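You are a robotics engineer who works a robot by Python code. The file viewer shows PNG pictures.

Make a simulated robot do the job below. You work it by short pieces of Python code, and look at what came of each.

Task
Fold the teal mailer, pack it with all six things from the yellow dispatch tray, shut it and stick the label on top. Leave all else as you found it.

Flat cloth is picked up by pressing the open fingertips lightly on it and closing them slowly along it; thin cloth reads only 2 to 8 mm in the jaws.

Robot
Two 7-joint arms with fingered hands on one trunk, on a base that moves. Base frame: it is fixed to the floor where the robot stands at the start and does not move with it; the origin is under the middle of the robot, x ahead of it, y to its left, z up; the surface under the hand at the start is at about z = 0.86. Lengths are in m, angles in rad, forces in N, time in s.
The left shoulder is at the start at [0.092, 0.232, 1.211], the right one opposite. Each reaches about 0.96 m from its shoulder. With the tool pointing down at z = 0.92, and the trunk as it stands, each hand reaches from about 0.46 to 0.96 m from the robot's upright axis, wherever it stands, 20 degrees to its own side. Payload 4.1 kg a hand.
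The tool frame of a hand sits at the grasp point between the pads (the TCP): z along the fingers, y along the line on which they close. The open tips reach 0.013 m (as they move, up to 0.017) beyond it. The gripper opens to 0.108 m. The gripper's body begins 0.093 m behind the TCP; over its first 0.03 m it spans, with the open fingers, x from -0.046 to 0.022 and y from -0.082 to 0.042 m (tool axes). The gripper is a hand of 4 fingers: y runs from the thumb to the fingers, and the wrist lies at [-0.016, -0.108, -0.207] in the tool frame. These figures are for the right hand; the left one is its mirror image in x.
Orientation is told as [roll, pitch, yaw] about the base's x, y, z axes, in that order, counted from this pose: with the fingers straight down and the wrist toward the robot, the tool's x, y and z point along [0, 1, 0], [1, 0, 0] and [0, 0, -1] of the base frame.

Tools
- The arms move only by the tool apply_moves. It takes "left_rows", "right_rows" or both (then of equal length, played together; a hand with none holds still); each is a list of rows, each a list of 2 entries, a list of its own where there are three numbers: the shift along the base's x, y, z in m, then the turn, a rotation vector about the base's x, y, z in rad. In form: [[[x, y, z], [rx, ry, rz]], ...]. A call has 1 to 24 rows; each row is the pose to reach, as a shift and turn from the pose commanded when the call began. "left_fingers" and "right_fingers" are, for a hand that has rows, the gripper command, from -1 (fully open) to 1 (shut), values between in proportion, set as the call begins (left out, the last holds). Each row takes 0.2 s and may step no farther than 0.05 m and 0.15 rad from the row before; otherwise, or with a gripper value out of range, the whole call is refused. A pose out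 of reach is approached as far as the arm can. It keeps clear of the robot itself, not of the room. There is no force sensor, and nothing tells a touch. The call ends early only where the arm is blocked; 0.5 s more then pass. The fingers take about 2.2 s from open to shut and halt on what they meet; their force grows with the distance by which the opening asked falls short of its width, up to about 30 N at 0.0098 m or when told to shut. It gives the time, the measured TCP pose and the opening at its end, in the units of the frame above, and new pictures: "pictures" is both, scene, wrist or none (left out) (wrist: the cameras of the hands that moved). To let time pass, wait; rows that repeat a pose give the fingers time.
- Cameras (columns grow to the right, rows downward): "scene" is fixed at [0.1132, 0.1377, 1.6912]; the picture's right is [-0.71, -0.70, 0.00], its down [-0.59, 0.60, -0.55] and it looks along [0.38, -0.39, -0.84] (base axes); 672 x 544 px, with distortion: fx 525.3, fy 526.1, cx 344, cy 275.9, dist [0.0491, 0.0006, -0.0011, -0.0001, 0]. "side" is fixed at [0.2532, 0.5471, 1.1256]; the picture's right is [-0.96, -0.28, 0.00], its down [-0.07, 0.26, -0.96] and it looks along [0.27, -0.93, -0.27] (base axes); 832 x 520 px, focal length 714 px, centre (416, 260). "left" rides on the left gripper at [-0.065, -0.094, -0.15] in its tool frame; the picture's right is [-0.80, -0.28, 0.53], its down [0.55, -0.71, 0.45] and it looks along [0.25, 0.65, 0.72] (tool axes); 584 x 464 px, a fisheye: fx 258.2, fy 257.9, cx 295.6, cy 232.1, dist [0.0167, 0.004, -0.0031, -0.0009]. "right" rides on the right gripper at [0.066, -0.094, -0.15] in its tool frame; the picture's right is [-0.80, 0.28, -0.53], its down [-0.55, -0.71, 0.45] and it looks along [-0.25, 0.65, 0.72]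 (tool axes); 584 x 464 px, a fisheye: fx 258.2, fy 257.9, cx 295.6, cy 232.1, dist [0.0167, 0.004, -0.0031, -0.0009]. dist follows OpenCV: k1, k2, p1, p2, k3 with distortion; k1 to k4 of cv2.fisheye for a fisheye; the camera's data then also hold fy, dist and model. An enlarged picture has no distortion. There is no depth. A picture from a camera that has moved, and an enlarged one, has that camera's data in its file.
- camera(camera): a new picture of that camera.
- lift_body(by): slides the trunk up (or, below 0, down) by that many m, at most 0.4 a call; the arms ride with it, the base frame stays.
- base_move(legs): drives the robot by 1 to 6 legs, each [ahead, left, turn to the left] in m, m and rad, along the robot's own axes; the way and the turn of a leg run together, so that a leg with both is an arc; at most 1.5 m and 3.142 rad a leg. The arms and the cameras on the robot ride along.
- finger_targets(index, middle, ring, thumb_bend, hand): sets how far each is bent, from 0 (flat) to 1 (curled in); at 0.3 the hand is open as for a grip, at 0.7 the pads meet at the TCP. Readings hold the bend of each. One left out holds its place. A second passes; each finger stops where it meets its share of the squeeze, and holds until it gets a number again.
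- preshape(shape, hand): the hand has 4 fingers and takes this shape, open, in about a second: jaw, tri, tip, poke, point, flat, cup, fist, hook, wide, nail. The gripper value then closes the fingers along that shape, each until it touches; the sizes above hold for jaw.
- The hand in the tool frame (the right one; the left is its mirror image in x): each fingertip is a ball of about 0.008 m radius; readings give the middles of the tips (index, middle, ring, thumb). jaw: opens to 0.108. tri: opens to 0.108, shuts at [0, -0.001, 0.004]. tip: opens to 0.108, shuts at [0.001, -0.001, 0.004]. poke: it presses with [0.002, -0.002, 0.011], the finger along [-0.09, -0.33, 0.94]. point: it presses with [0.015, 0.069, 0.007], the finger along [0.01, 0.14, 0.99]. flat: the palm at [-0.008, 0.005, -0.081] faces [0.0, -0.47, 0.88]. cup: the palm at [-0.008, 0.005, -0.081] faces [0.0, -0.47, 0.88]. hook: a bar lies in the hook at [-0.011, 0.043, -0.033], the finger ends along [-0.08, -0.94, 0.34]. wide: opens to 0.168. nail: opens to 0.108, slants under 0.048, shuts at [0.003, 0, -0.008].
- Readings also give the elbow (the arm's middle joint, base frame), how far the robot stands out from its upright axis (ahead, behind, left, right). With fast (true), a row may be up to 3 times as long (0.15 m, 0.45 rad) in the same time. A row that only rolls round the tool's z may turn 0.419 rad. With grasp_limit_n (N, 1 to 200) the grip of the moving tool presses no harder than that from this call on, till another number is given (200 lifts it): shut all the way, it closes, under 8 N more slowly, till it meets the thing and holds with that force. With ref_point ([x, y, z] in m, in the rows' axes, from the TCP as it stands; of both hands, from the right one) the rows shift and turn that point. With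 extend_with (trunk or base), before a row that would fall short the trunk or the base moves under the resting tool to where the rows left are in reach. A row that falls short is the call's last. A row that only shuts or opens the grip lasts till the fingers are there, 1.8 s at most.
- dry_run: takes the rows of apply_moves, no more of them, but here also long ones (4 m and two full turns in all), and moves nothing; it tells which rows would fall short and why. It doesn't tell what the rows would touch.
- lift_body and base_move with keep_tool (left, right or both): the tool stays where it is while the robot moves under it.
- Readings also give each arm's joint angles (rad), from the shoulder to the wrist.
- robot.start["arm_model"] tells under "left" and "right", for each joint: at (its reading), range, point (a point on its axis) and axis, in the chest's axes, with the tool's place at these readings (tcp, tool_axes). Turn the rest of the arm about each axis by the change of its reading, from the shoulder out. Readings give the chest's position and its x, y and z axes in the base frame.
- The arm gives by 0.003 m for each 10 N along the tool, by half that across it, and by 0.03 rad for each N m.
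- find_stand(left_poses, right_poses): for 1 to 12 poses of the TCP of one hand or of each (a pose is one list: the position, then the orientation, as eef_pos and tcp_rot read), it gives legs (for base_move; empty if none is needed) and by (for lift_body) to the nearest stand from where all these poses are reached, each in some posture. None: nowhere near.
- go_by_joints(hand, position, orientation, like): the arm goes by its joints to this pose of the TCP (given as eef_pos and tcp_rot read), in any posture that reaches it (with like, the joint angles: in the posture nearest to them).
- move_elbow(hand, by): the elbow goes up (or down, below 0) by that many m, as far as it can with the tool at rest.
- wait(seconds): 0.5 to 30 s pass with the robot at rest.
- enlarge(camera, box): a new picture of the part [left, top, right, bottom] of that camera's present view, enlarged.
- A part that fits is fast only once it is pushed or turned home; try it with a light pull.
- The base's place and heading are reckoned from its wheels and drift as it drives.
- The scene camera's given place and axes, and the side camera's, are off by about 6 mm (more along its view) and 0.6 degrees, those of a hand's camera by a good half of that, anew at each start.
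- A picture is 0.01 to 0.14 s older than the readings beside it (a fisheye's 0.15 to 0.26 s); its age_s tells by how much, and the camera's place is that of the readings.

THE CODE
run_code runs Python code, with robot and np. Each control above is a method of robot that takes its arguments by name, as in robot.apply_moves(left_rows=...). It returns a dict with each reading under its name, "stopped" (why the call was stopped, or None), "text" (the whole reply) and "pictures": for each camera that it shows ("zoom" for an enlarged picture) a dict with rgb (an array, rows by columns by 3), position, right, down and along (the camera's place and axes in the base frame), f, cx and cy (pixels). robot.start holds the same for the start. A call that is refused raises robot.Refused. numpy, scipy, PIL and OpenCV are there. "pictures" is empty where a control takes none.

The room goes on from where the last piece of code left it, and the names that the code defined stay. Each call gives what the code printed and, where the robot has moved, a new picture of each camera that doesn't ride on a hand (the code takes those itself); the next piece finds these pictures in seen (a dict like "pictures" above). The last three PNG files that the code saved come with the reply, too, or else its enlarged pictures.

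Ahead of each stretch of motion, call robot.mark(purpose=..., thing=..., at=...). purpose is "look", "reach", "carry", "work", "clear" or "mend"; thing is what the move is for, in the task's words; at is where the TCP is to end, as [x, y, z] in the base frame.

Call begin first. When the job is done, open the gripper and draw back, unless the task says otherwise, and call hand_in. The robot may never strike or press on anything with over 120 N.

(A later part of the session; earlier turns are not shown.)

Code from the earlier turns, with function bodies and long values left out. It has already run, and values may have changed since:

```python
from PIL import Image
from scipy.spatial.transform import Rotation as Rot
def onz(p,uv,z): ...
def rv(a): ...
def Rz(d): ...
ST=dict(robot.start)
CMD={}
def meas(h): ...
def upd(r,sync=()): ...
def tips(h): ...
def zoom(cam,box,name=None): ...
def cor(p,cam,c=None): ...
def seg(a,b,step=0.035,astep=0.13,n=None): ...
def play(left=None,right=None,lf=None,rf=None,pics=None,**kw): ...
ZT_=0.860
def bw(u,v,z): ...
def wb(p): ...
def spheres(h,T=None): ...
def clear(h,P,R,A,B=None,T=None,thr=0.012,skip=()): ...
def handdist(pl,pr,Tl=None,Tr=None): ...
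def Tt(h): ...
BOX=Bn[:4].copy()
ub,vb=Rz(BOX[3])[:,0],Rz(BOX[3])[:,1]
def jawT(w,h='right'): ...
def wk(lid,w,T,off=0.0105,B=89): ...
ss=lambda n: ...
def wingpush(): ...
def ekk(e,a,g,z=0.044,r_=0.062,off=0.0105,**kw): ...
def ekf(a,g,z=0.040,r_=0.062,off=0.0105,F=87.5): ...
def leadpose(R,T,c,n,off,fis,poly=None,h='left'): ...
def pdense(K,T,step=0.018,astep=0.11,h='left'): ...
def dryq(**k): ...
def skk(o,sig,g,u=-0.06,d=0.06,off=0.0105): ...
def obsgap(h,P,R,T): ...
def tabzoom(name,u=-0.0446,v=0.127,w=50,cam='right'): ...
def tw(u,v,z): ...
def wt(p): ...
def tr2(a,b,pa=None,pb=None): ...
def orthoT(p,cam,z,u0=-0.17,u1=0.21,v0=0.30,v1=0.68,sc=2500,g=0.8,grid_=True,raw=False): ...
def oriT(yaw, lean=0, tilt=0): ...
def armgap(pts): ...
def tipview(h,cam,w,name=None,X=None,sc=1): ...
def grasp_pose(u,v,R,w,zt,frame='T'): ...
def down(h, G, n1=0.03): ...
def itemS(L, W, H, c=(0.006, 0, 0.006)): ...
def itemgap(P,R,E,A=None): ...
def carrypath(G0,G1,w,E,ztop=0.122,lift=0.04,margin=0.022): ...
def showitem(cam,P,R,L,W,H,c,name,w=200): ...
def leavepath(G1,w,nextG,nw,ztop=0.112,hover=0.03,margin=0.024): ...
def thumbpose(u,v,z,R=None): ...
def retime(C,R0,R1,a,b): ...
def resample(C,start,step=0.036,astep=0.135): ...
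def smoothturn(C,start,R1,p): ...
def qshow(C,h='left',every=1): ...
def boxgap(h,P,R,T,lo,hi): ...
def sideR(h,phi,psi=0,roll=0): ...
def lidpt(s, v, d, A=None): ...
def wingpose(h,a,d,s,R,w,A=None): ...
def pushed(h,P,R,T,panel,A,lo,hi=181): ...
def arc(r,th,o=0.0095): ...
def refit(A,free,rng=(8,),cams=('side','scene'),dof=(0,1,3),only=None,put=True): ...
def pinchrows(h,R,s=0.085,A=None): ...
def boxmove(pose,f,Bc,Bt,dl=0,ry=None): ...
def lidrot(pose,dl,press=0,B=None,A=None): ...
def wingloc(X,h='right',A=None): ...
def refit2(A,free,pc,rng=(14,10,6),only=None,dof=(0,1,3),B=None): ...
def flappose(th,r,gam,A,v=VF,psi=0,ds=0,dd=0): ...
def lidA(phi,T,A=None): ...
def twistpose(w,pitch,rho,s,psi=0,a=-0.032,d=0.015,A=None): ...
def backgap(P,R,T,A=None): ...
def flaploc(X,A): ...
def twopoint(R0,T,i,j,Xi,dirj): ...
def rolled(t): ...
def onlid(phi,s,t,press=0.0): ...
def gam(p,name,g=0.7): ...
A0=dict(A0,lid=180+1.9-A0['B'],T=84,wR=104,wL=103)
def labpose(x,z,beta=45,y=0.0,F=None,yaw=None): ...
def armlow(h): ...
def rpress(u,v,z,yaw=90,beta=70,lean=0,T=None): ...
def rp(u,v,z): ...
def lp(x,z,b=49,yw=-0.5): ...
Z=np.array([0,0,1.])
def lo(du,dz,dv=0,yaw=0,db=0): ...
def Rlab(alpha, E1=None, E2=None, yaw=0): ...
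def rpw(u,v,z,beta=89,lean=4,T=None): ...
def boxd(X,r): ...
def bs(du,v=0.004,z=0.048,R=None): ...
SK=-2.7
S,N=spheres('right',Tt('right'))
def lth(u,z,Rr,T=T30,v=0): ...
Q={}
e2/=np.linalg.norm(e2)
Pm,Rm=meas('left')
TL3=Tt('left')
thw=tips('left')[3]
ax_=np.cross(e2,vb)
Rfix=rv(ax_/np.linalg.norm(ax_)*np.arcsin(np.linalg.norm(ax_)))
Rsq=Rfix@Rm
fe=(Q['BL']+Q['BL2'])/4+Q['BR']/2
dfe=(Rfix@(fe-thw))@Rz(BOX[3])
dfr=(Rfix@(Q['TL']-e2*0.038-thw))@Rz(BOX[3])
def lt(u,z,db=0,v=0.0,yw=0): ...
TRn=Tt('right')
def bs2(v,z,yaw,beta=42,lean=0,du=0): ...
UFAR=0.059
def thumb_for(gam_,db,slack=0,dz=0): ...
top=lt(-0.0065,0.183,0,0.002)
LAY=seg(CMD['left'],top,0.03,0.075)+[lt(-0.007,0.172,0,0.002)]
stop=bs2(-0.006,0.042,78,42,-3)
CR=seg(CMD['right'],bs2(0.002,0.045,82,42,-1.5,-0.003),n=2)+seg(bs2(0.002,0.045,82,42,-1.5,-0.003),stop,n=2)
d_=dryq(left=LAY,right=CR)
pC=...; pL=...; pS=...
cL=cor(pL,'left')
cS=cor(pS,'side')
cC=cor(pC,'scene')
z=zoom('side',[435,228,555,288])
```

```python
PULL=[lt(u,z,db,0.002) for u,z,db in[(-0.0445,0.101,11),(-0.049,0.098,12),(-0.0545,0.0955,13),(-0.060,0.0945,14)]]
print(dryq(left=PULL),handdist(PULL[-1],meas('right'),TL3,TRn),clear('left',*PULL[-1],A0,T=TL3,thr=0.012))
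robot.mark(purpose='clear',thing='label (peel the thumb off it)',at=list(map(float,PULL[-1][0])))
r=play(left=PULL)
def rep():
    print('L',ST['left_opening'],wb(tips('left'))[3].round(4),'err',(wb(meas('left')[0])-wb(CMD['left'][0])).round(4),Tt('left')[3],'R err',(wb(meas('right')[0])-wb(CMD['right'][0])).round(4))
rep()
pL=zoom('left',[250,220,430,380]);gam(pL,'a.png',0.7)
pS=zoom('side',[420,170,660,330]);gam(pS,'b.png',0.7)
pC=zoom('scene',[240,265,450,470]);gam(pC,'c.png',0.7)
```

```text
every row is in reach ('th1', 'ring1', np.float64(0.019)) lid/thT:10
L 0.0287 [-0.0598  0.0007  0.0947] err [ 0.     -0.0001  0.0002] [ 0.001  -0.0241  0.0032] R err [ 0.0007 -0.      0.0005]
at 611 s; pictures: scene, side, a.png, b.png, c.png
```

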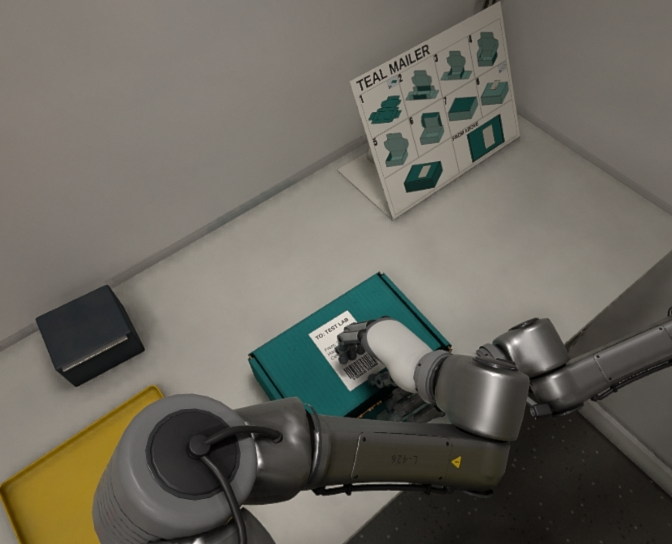

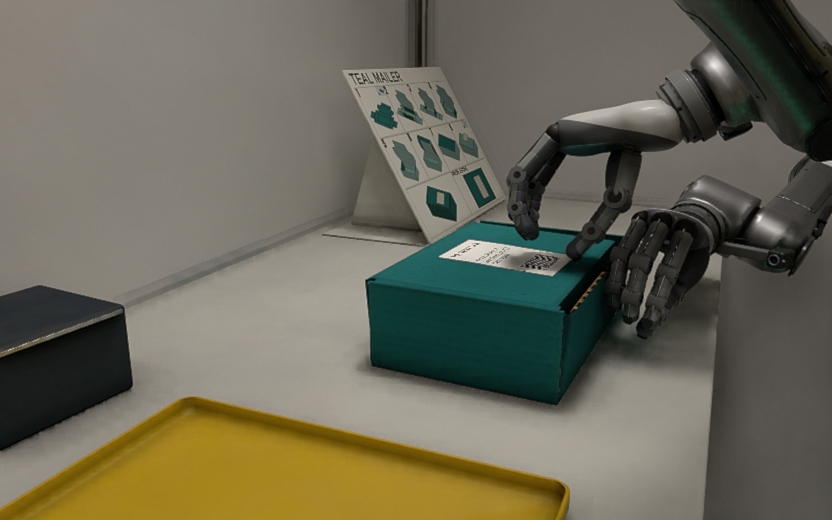

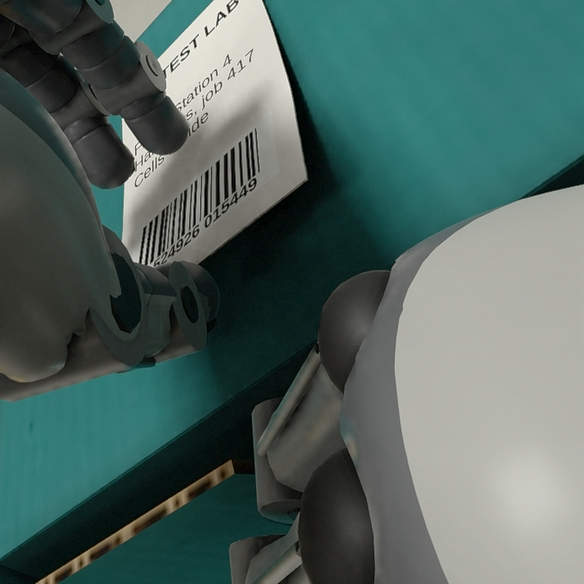

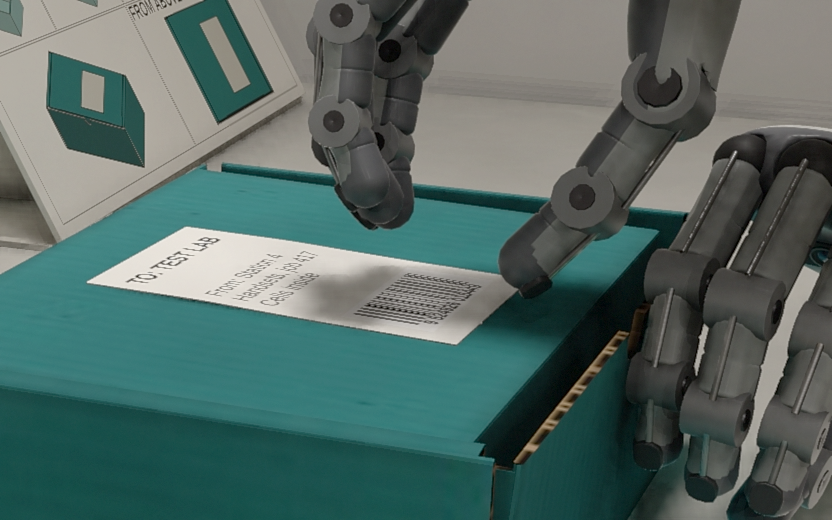

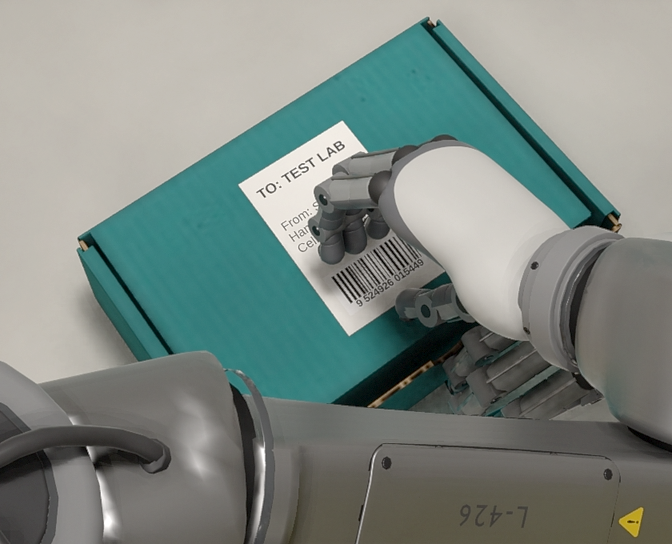

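```python
TL3=Tt('left')
RP=oriT(SK,-4,-1.5)
def lpz(u,z,v=-0.001): return bw(u,v,z)-RP@TL3[1],RP
a=lpz(0.047,0.099);print(wb(lpz(0.047,0.089)[0]+TL3@RP.T).round(4).tolist())
P0,R0=CMD['left'];wv=Rot.from_matrix(RP@R0.T).as_rotvec()
c1=P0+Z*0.016+ub*0.005;c2=a[0]+Z*0.018-ub*0.005
K=[((1-t)**3*P0+3*t*(1-t)**2*c1+3*t*t*(1-t)*c2+t**3*a[0],rv(wv*t)@R0) for t in np.linspace(0,1,41)[1:]]
C=resample(K,CMD['left'],0.02,0.1)
for c in C: print(wb(c[0]+TL3@c[1].T)[:,2].round(3),handdist(c,meas('right'),TL3,TRn)[2])
PRS=seg(a,lpz(0.047,0.0845),n=3)+[lpz(0.047,0.0845)]
STR=[lpz(u,z) for u,z in[(0.041,0.0845),(0.031,0.0842),(0.020,0.0838),(0.010,0.0834),(0.004,0.083),(0.004,0.083)]]
d_=dryq(left=C+PRS+STR);print(d_,handdist(STR[-1],meas('right'),TL3,TRn))
if 'every row' in d_ and min(wb(c[0]+TL3@c[1].T)[:,2].min() for c in C)>0.0935:
    robot.mark(purpose='work',thing='label (press and smooth it onto the lid)',at=list(map(float,STR[-1][0])))
    r=play(left=C+PRS);rep();print(wb(tips('left')).round(4).tolist())
    e_=(wb(meas('left')[0])-wb(CMD['left'][0]))
    pS=zoom('side',[420,170,660,330]);gam(pS,'a.png',0.7)
    if not r.get('stopped') and 0.002<e_[2]<0.008:
        r=play(left=STR);rep();print(wb(tips('left')).round(4).tolist())
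    pS=zoom('side',[420,170,660,330]);gam(pS,'b.png',0.7)
    pL=zoom('left',[250,220,430,380]);gam(pL,'c.png',0.7)
```

```text
[[0.0473, -0.0203, 0.0895], [0.047, -0.001, 0.089], [0.048, 0.0162, 0.0909], [0.0006, -0.01, 0.0893]]
[0.11  0.115 0.122 0.103] 0.029
[0.114 0.117 0.123 0.108] 0.042
[0.113 0.116 0.12  0.11 ] 0.056
[0.109 0.109 0.113 0.107] 0.069
[0.099 0.099 0.101 0.099] 0.076
every row is in reach ('th2', 'ring1', np.float64(0.033))
L 0.0288 [ 0.002  -0.0087  0.0891] err [ 0.001  -0.0004  0.004 ] [ 0.0026 -0.0237  0.0029] R err [ 0.0001 -0.0002  0.0008]
[[0.0483, -0.0208, 0.0889], [0.048, -0.0014, 0.0884], [0.0491, 0.0157, 0.0904], [0.002, -0.0087, 0.0891]]
L 0.0286 [-0.0393 -0.009   0.0876] err [ 0.0027 -0.0006  0.0044] [ 0.0026 -0.0237  0.0029] R err [ 0.0005 -0.0001  0.0005]
[[0.0071, -0.0209, 0.0881], [0.008, -0.0017, 0.0875], [0.0077, 0.0156, 0.0897], [-0.0393, -0.009, 0.0876]]
at 615 s; pictures: scene, side, a.png, b.png, c.png
```

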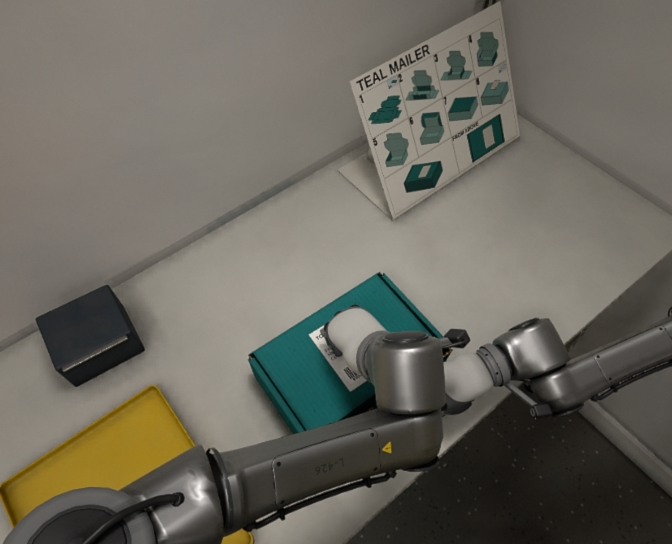

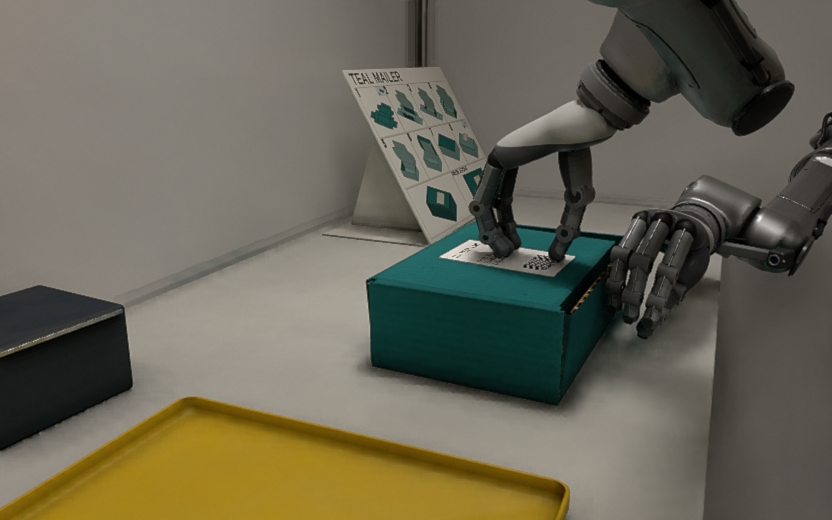

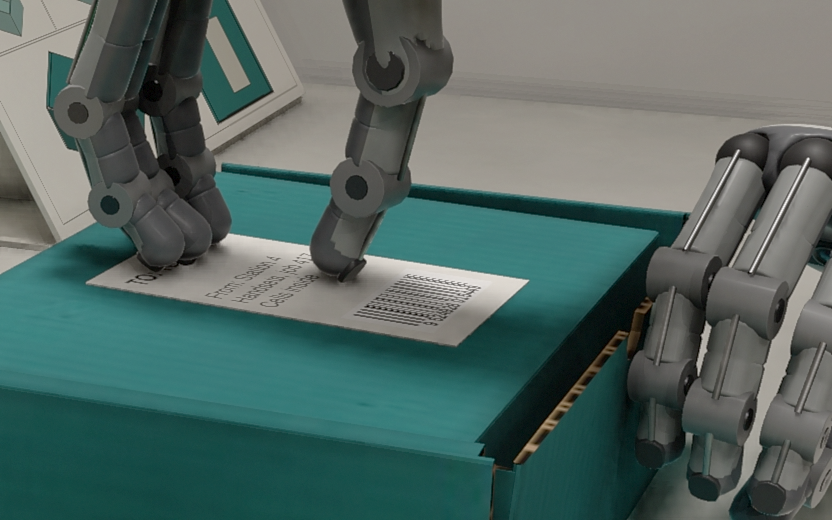

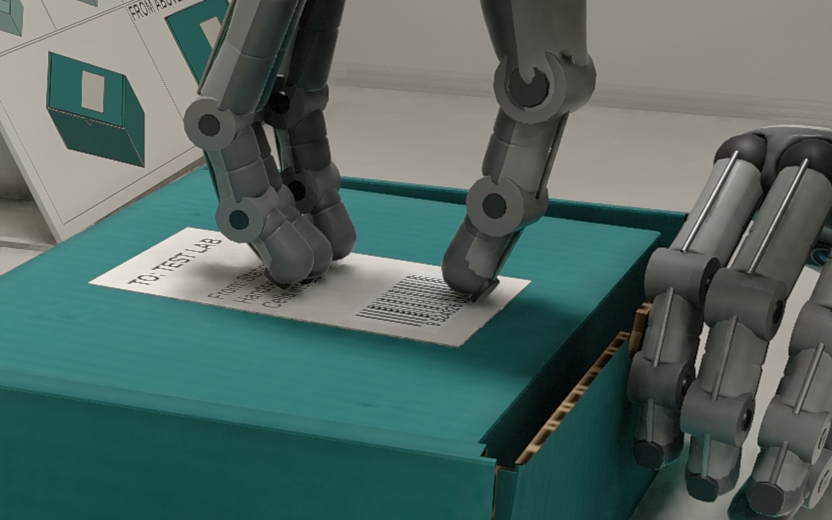

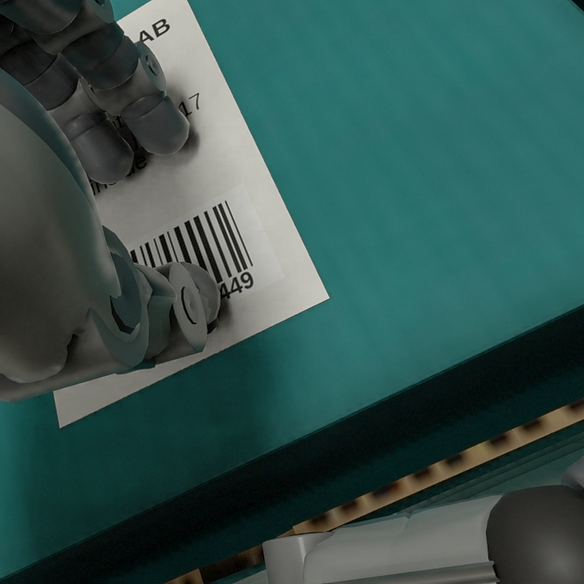

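```python
def bez(h,end,d1,d2,t0=0.1,step=0.034):
    P0,R0=CMD[h];wv=Rot.from_matrix(end[1]@R0.T).as_rotvec();c1=P0+d1;c2=end[0]+d2
    K=[((1-t)**3*P0+3*t*(1-t)**2*c1+3*t*t*(1-t)*c2+t**3*end[0],rv(wv*np.clip((t-t0)/(1-t0),0,1))@R0) for t in np.linspace(0,1,81)[1:]]
    return resample(K,CMD[h],step)
endL=(tw(0.02,0.31,0.25),oriT(-15,0,-5));endR=(tw(-0.06,-0.20,0.22),oriT(55,0,-25))
CLo=bez('left',endL,Z*0.12+ub*0.015,-vb*0.09,step=0.032)
CRo=bez('right',endR,-ub*0.03-vb*0.07+Z*0.04,-Z*0.06-ub*0.05+vb*0.02,t0=0.3,step=0.034)
print(len(CLo),len(CRo),dryq(left=CLo,right=CRo))
qshow(CLo,'left',2);qshow(CRo,'right',2)
for i in range(max(len(CLo),len(CRo))):
    cl=CLo[min(i,len(CLo)-1)];cr=CRo[min(i,len(CRo)-1)];Tl=jawT(min(0.108,0.029+0.01*(i+2)),'left');Tr=jawT(min(0.108,0.004+0.01*(i+2)),'right')
    print(i,wb(cr[0]).round(3),clear('left',*cl,A0,T=Tl,thr=0.012),'|',clear('right',*cr,A0,T=Tr,thr=0.012),handdist(cl,cr,Tl,Tr)[2])
```

```text
11 11 every row is in reach
0 [-0.033  0.071  0.116] -3.0 [ 1.55  0.6  -1.53  2.14  0.81 -1.44  1.92] 0.0 [-0.15  0.45  0.36]
2 [-0.021  0.097  0.168] -5.0 [ 1.64  0.71 -1.5   2.17  0.91 -1.38  1.83] 0.0 [-0.16  0.47  0.41]
4 [-0.008  0.141  0.206] -7.0 [ 1.66  0.85 -1.46  2.2   0.98 -1.33  1.69] 0.0 [-0.18  0.52  0.43]
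6 [0.004 0.194 0.23 ] -10.0 [ 1.63  0.99 -1.4   2.22  1.02 -1.27  1.52] 0.0 [-0.21  0.57  0.44]
8 [0.014 0.251 0.245] -12.0 [ 1.56  1.13 -1.33  2.22  1.07 -1.22  1.34] 0.0 [-0.24  0.61  0.43]
10 [0.02 0.31 0.25] -15.0 [ 1.47  1.25 -1.24  2.22  1.11 -1.15  1.14] 0.0 [-0.28  0.65  0.42]
0 [-0.153  0.049  0.049] 79.0 [ 0.34  1.11 -1.01  2.17 -0.09  0.24  0.85] 0.0 [-0.4  -0.44  0.15]
2 [-0.151 -0.008  0.08 ] 79.0 [ 0.16  1.13 -0.68  2.09 -0.47  0.47  1.29] 0.0 [-0.44 -0.45  0.15]
4 [-0.138 -0.064  0.111] 72.0 [ 0.09  1.28 -0.52  2.11 -0.48  0.49  1.45] 0.0 [-0.46 -0.48  0.2 ]
6 [-0.119 -0.117  0.143] 67.0 [ 0.07  1.46 -0.45  2.1  -0.35  0.49  1.48] 0.0 [-0.47 -0.5   0.27]
8 [-0.094 -0.165  0.178] 61.0 [ 0.11  1.66 -0.46  2.06 -0.19  0.49  1.49] 0.0 [-0.47 -0.5   0.35]
10 [-0.06 -0.2   0.22] 55.0 [ 0.55  1.81 -0.83  1.98 -0.25  0.51  1.72] 0.0 [-0.46 -0.49  0.42]
0 [-0.133 -0.035  0.049]  | F/ringT:9 F/ring2:9 F/ring3:9 0.048
1 [-0.132 -0.064  0.065]  | F/ringT:8 0.076
2 [-0.128 -0.092  0.08 ]  |  0.11
3 [-0.122 -0.12   0.095]  |  0.148
4 [-0.113 -0.147  0.111]  |  0.19
5 [-0.103 -0.174  0.126]  |  0.236
6 [-0.091 -0.199  0.143]  |  0.273
7 [-0.078 -0.224  0.16 ]  |  0.312
8 [-0.064 -0.246  0.178]  |  0.351
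9 [-0.047 -0.266  0.198]  |  0.39
10 [-0.028 -0.28   0.22 ]  |  0.428
at 615 s; pictures: scene, side
```

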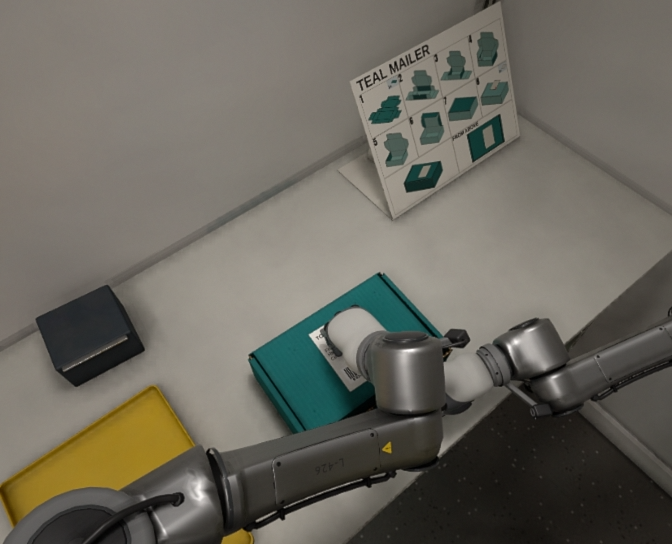

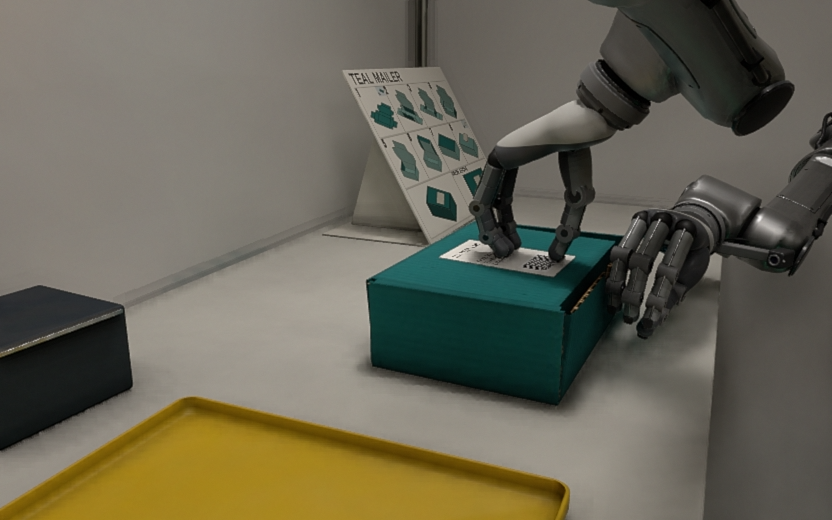

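```python
robot.mark(purpose='clear',thing='teal mailer with its label',at=list(map(float,endL[0])))
r=play(left=CLo[:2],right=CRo[:2])
r=play(left=CLo[2:],right=CRo[2:],lf=-1,rf=-1)
upd(robot.wait(seconds=1.5))
print(ST['left_opening'],ST['right_opening'],armlow('left'),armlow('right'))
pC=zoom('scene',[235,260,475,480]);gam(pC,'a.png',0.7)
pS=zoom('side',[355,210,655,415]);gam(pS,'b.png',0.7)
pr=robot.camera(camera='right')['pictures']['right'];gam(pr,'c.png',0.7)
```

```text
0.1063 0.1058 ('elbow', array([-0.296,  0.642,  0.468]), 'j5', array([-0.23 ,  0.555,  0.453]), 'j6', array([-0.102,  0.36 ,  0.446]), 'j7', array([-0.066,  0.351,  0.406]), 'ax6', array([-0.77, -0.04, -0.63]), array([ 1.69,  1.3 , -1.53,  2.24,  1.1 , -1.  ,  1.23])) ('elbow', array([-0.462, -0.484,  0.436]), 'j5', array([-0.359, -0.472,  0.397]), 'j6', array([-0.157, -0.359,  0.364]), 'j7', array([-0.129, -0.32 ,  0.338]), 'ax6', array([0.29, 0.37, 0.88]), array([ 0.91,  1.86, -1.23,  2.03, -0.14,  0.48,  1.59]))
at 620 s; pictures: scene, side, a.png, b.png, c.png
```

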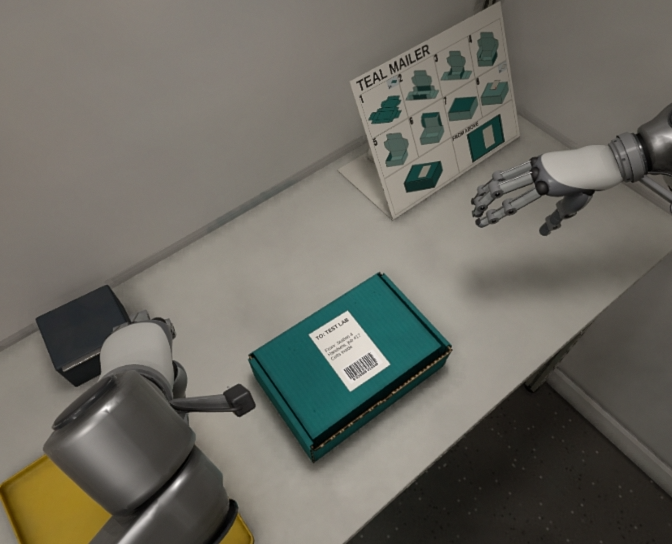

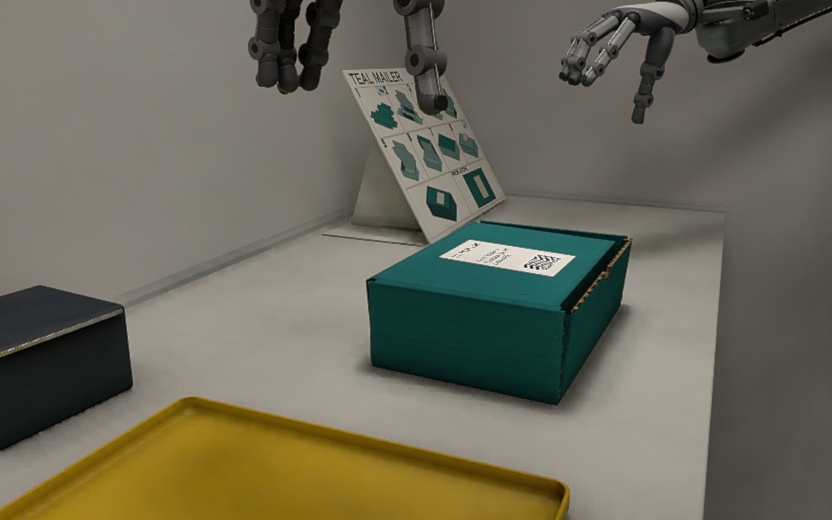

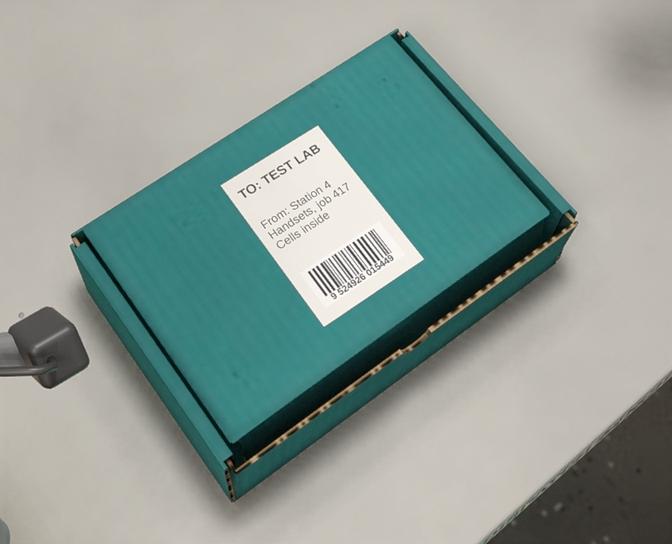

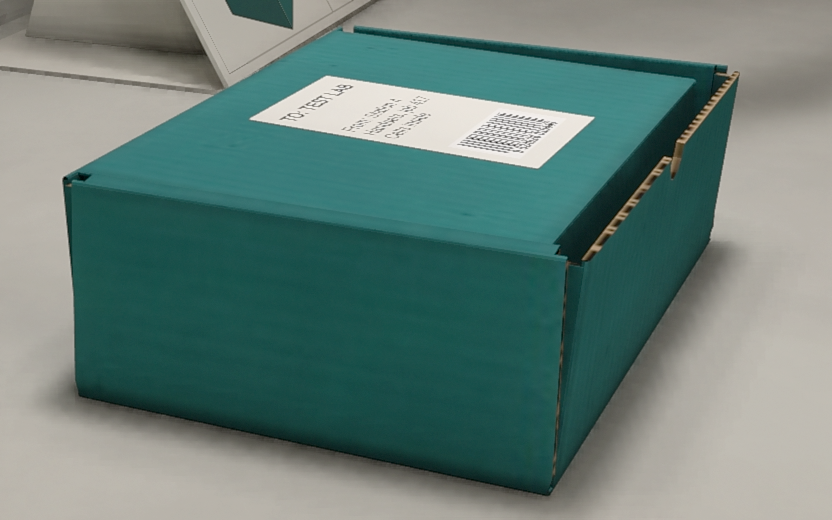

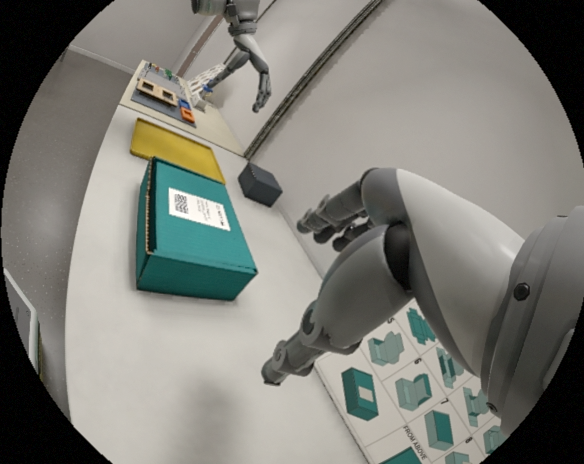

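```python
cC=cor(pC,'scene');cS=cor(pS,'side');Q={}
for n,a,b in[('labFL',(220,183),(249,120)),('labFR',(317,125),(327,76)),('labNL',(324,326),(539,169)),('labNR',(425,258),(594,117)),('lidBR',(396,29),(341,29)),('lidFL',(231,445),(553,245)),('lidFR',(549,216),(695,82)),('fwTL',(237,471),(583,262)),('fwTR',(578,224),(738,74)),('botFL',(233,502),(550,494)),('bwTL',(71,236),(63,180))]:
    X,e=tr2(a,b,cC,cS);Q[n]=wb(X);print(n,Q[n].round(4),round(e,4))
print('back bottom',wb(onz(cS,(78,396),ZT_+0.003)).round(4))
print('label centre',np.mean([Q[k] for k in('labFL','labFR','labNL','labNR')],0).round(4))
print('front wall lean',np.degrees(np.arctan2(Q['botFL'][0]-Q['fwTL'][0],0.077)).round(1))
z=zoom('right',[110,100,300,310]);gam(z,'a.png',0.7)
st=robot.start['pictures']['side']['rgb'];Image.fromarray(np.vstack([st[::2,::2],seen['side']['rgb'][::2,::2]])).save('b.png')
pl=robot.camera(camera='left')['pictures']['left'];gam(pl,'c.png',0.7)
```

```text
labFL [0.0631 0.0367 0.0819] 0.0019
labFR [ 0.0612 -0.0381  0.0823] 0.0013
labNL [-0.0512  0.0387  0.079 ] 0.0011
labNR [-0.0519 -0.0379  0.079 ] 0.0001
lidBR [ 0.0906 -0.1269  0.0814] 0.0018
lidFL [-0.0789  0.124   0.0823] 0.0024
lidFR [-0.0747 -0.12    0.0769] 0.0002
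fwTL [-0.091   0.1293  0.0801] 0.0002
fwTR [-0.0905 -0.1297  0.0801] 0.0
botFL [-0.0865  0.1333  0.0036] 0.0001
bwTL [0.0884 0.1324 0.0808] 0.0
back bottom [0.0819 0.1353 0.003 ]
label centre [ 0.0053 -0.0002  0.0805]
front wall lean 3.4
at 620 s; pictures: a.png, b.png, c.png
```

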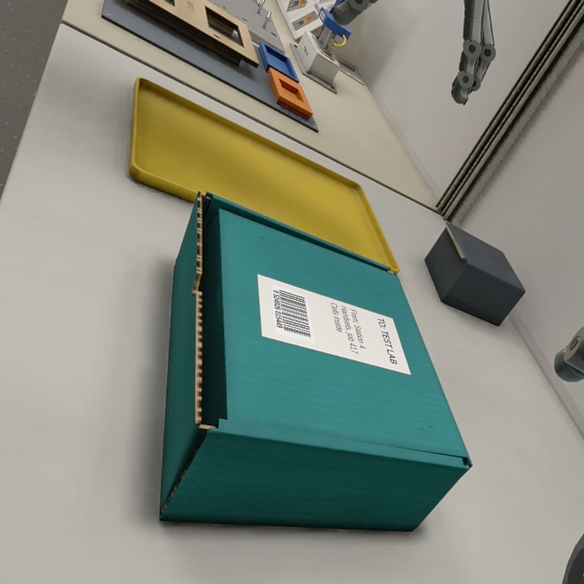

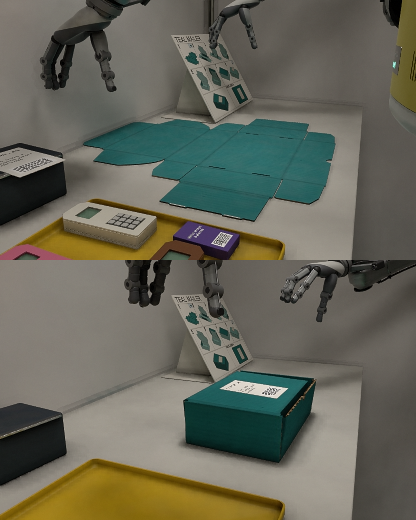

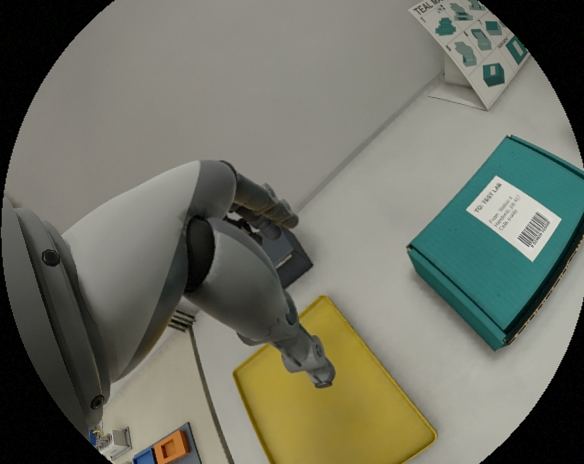

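Request:
hand_in()

```text
Handed in.
```

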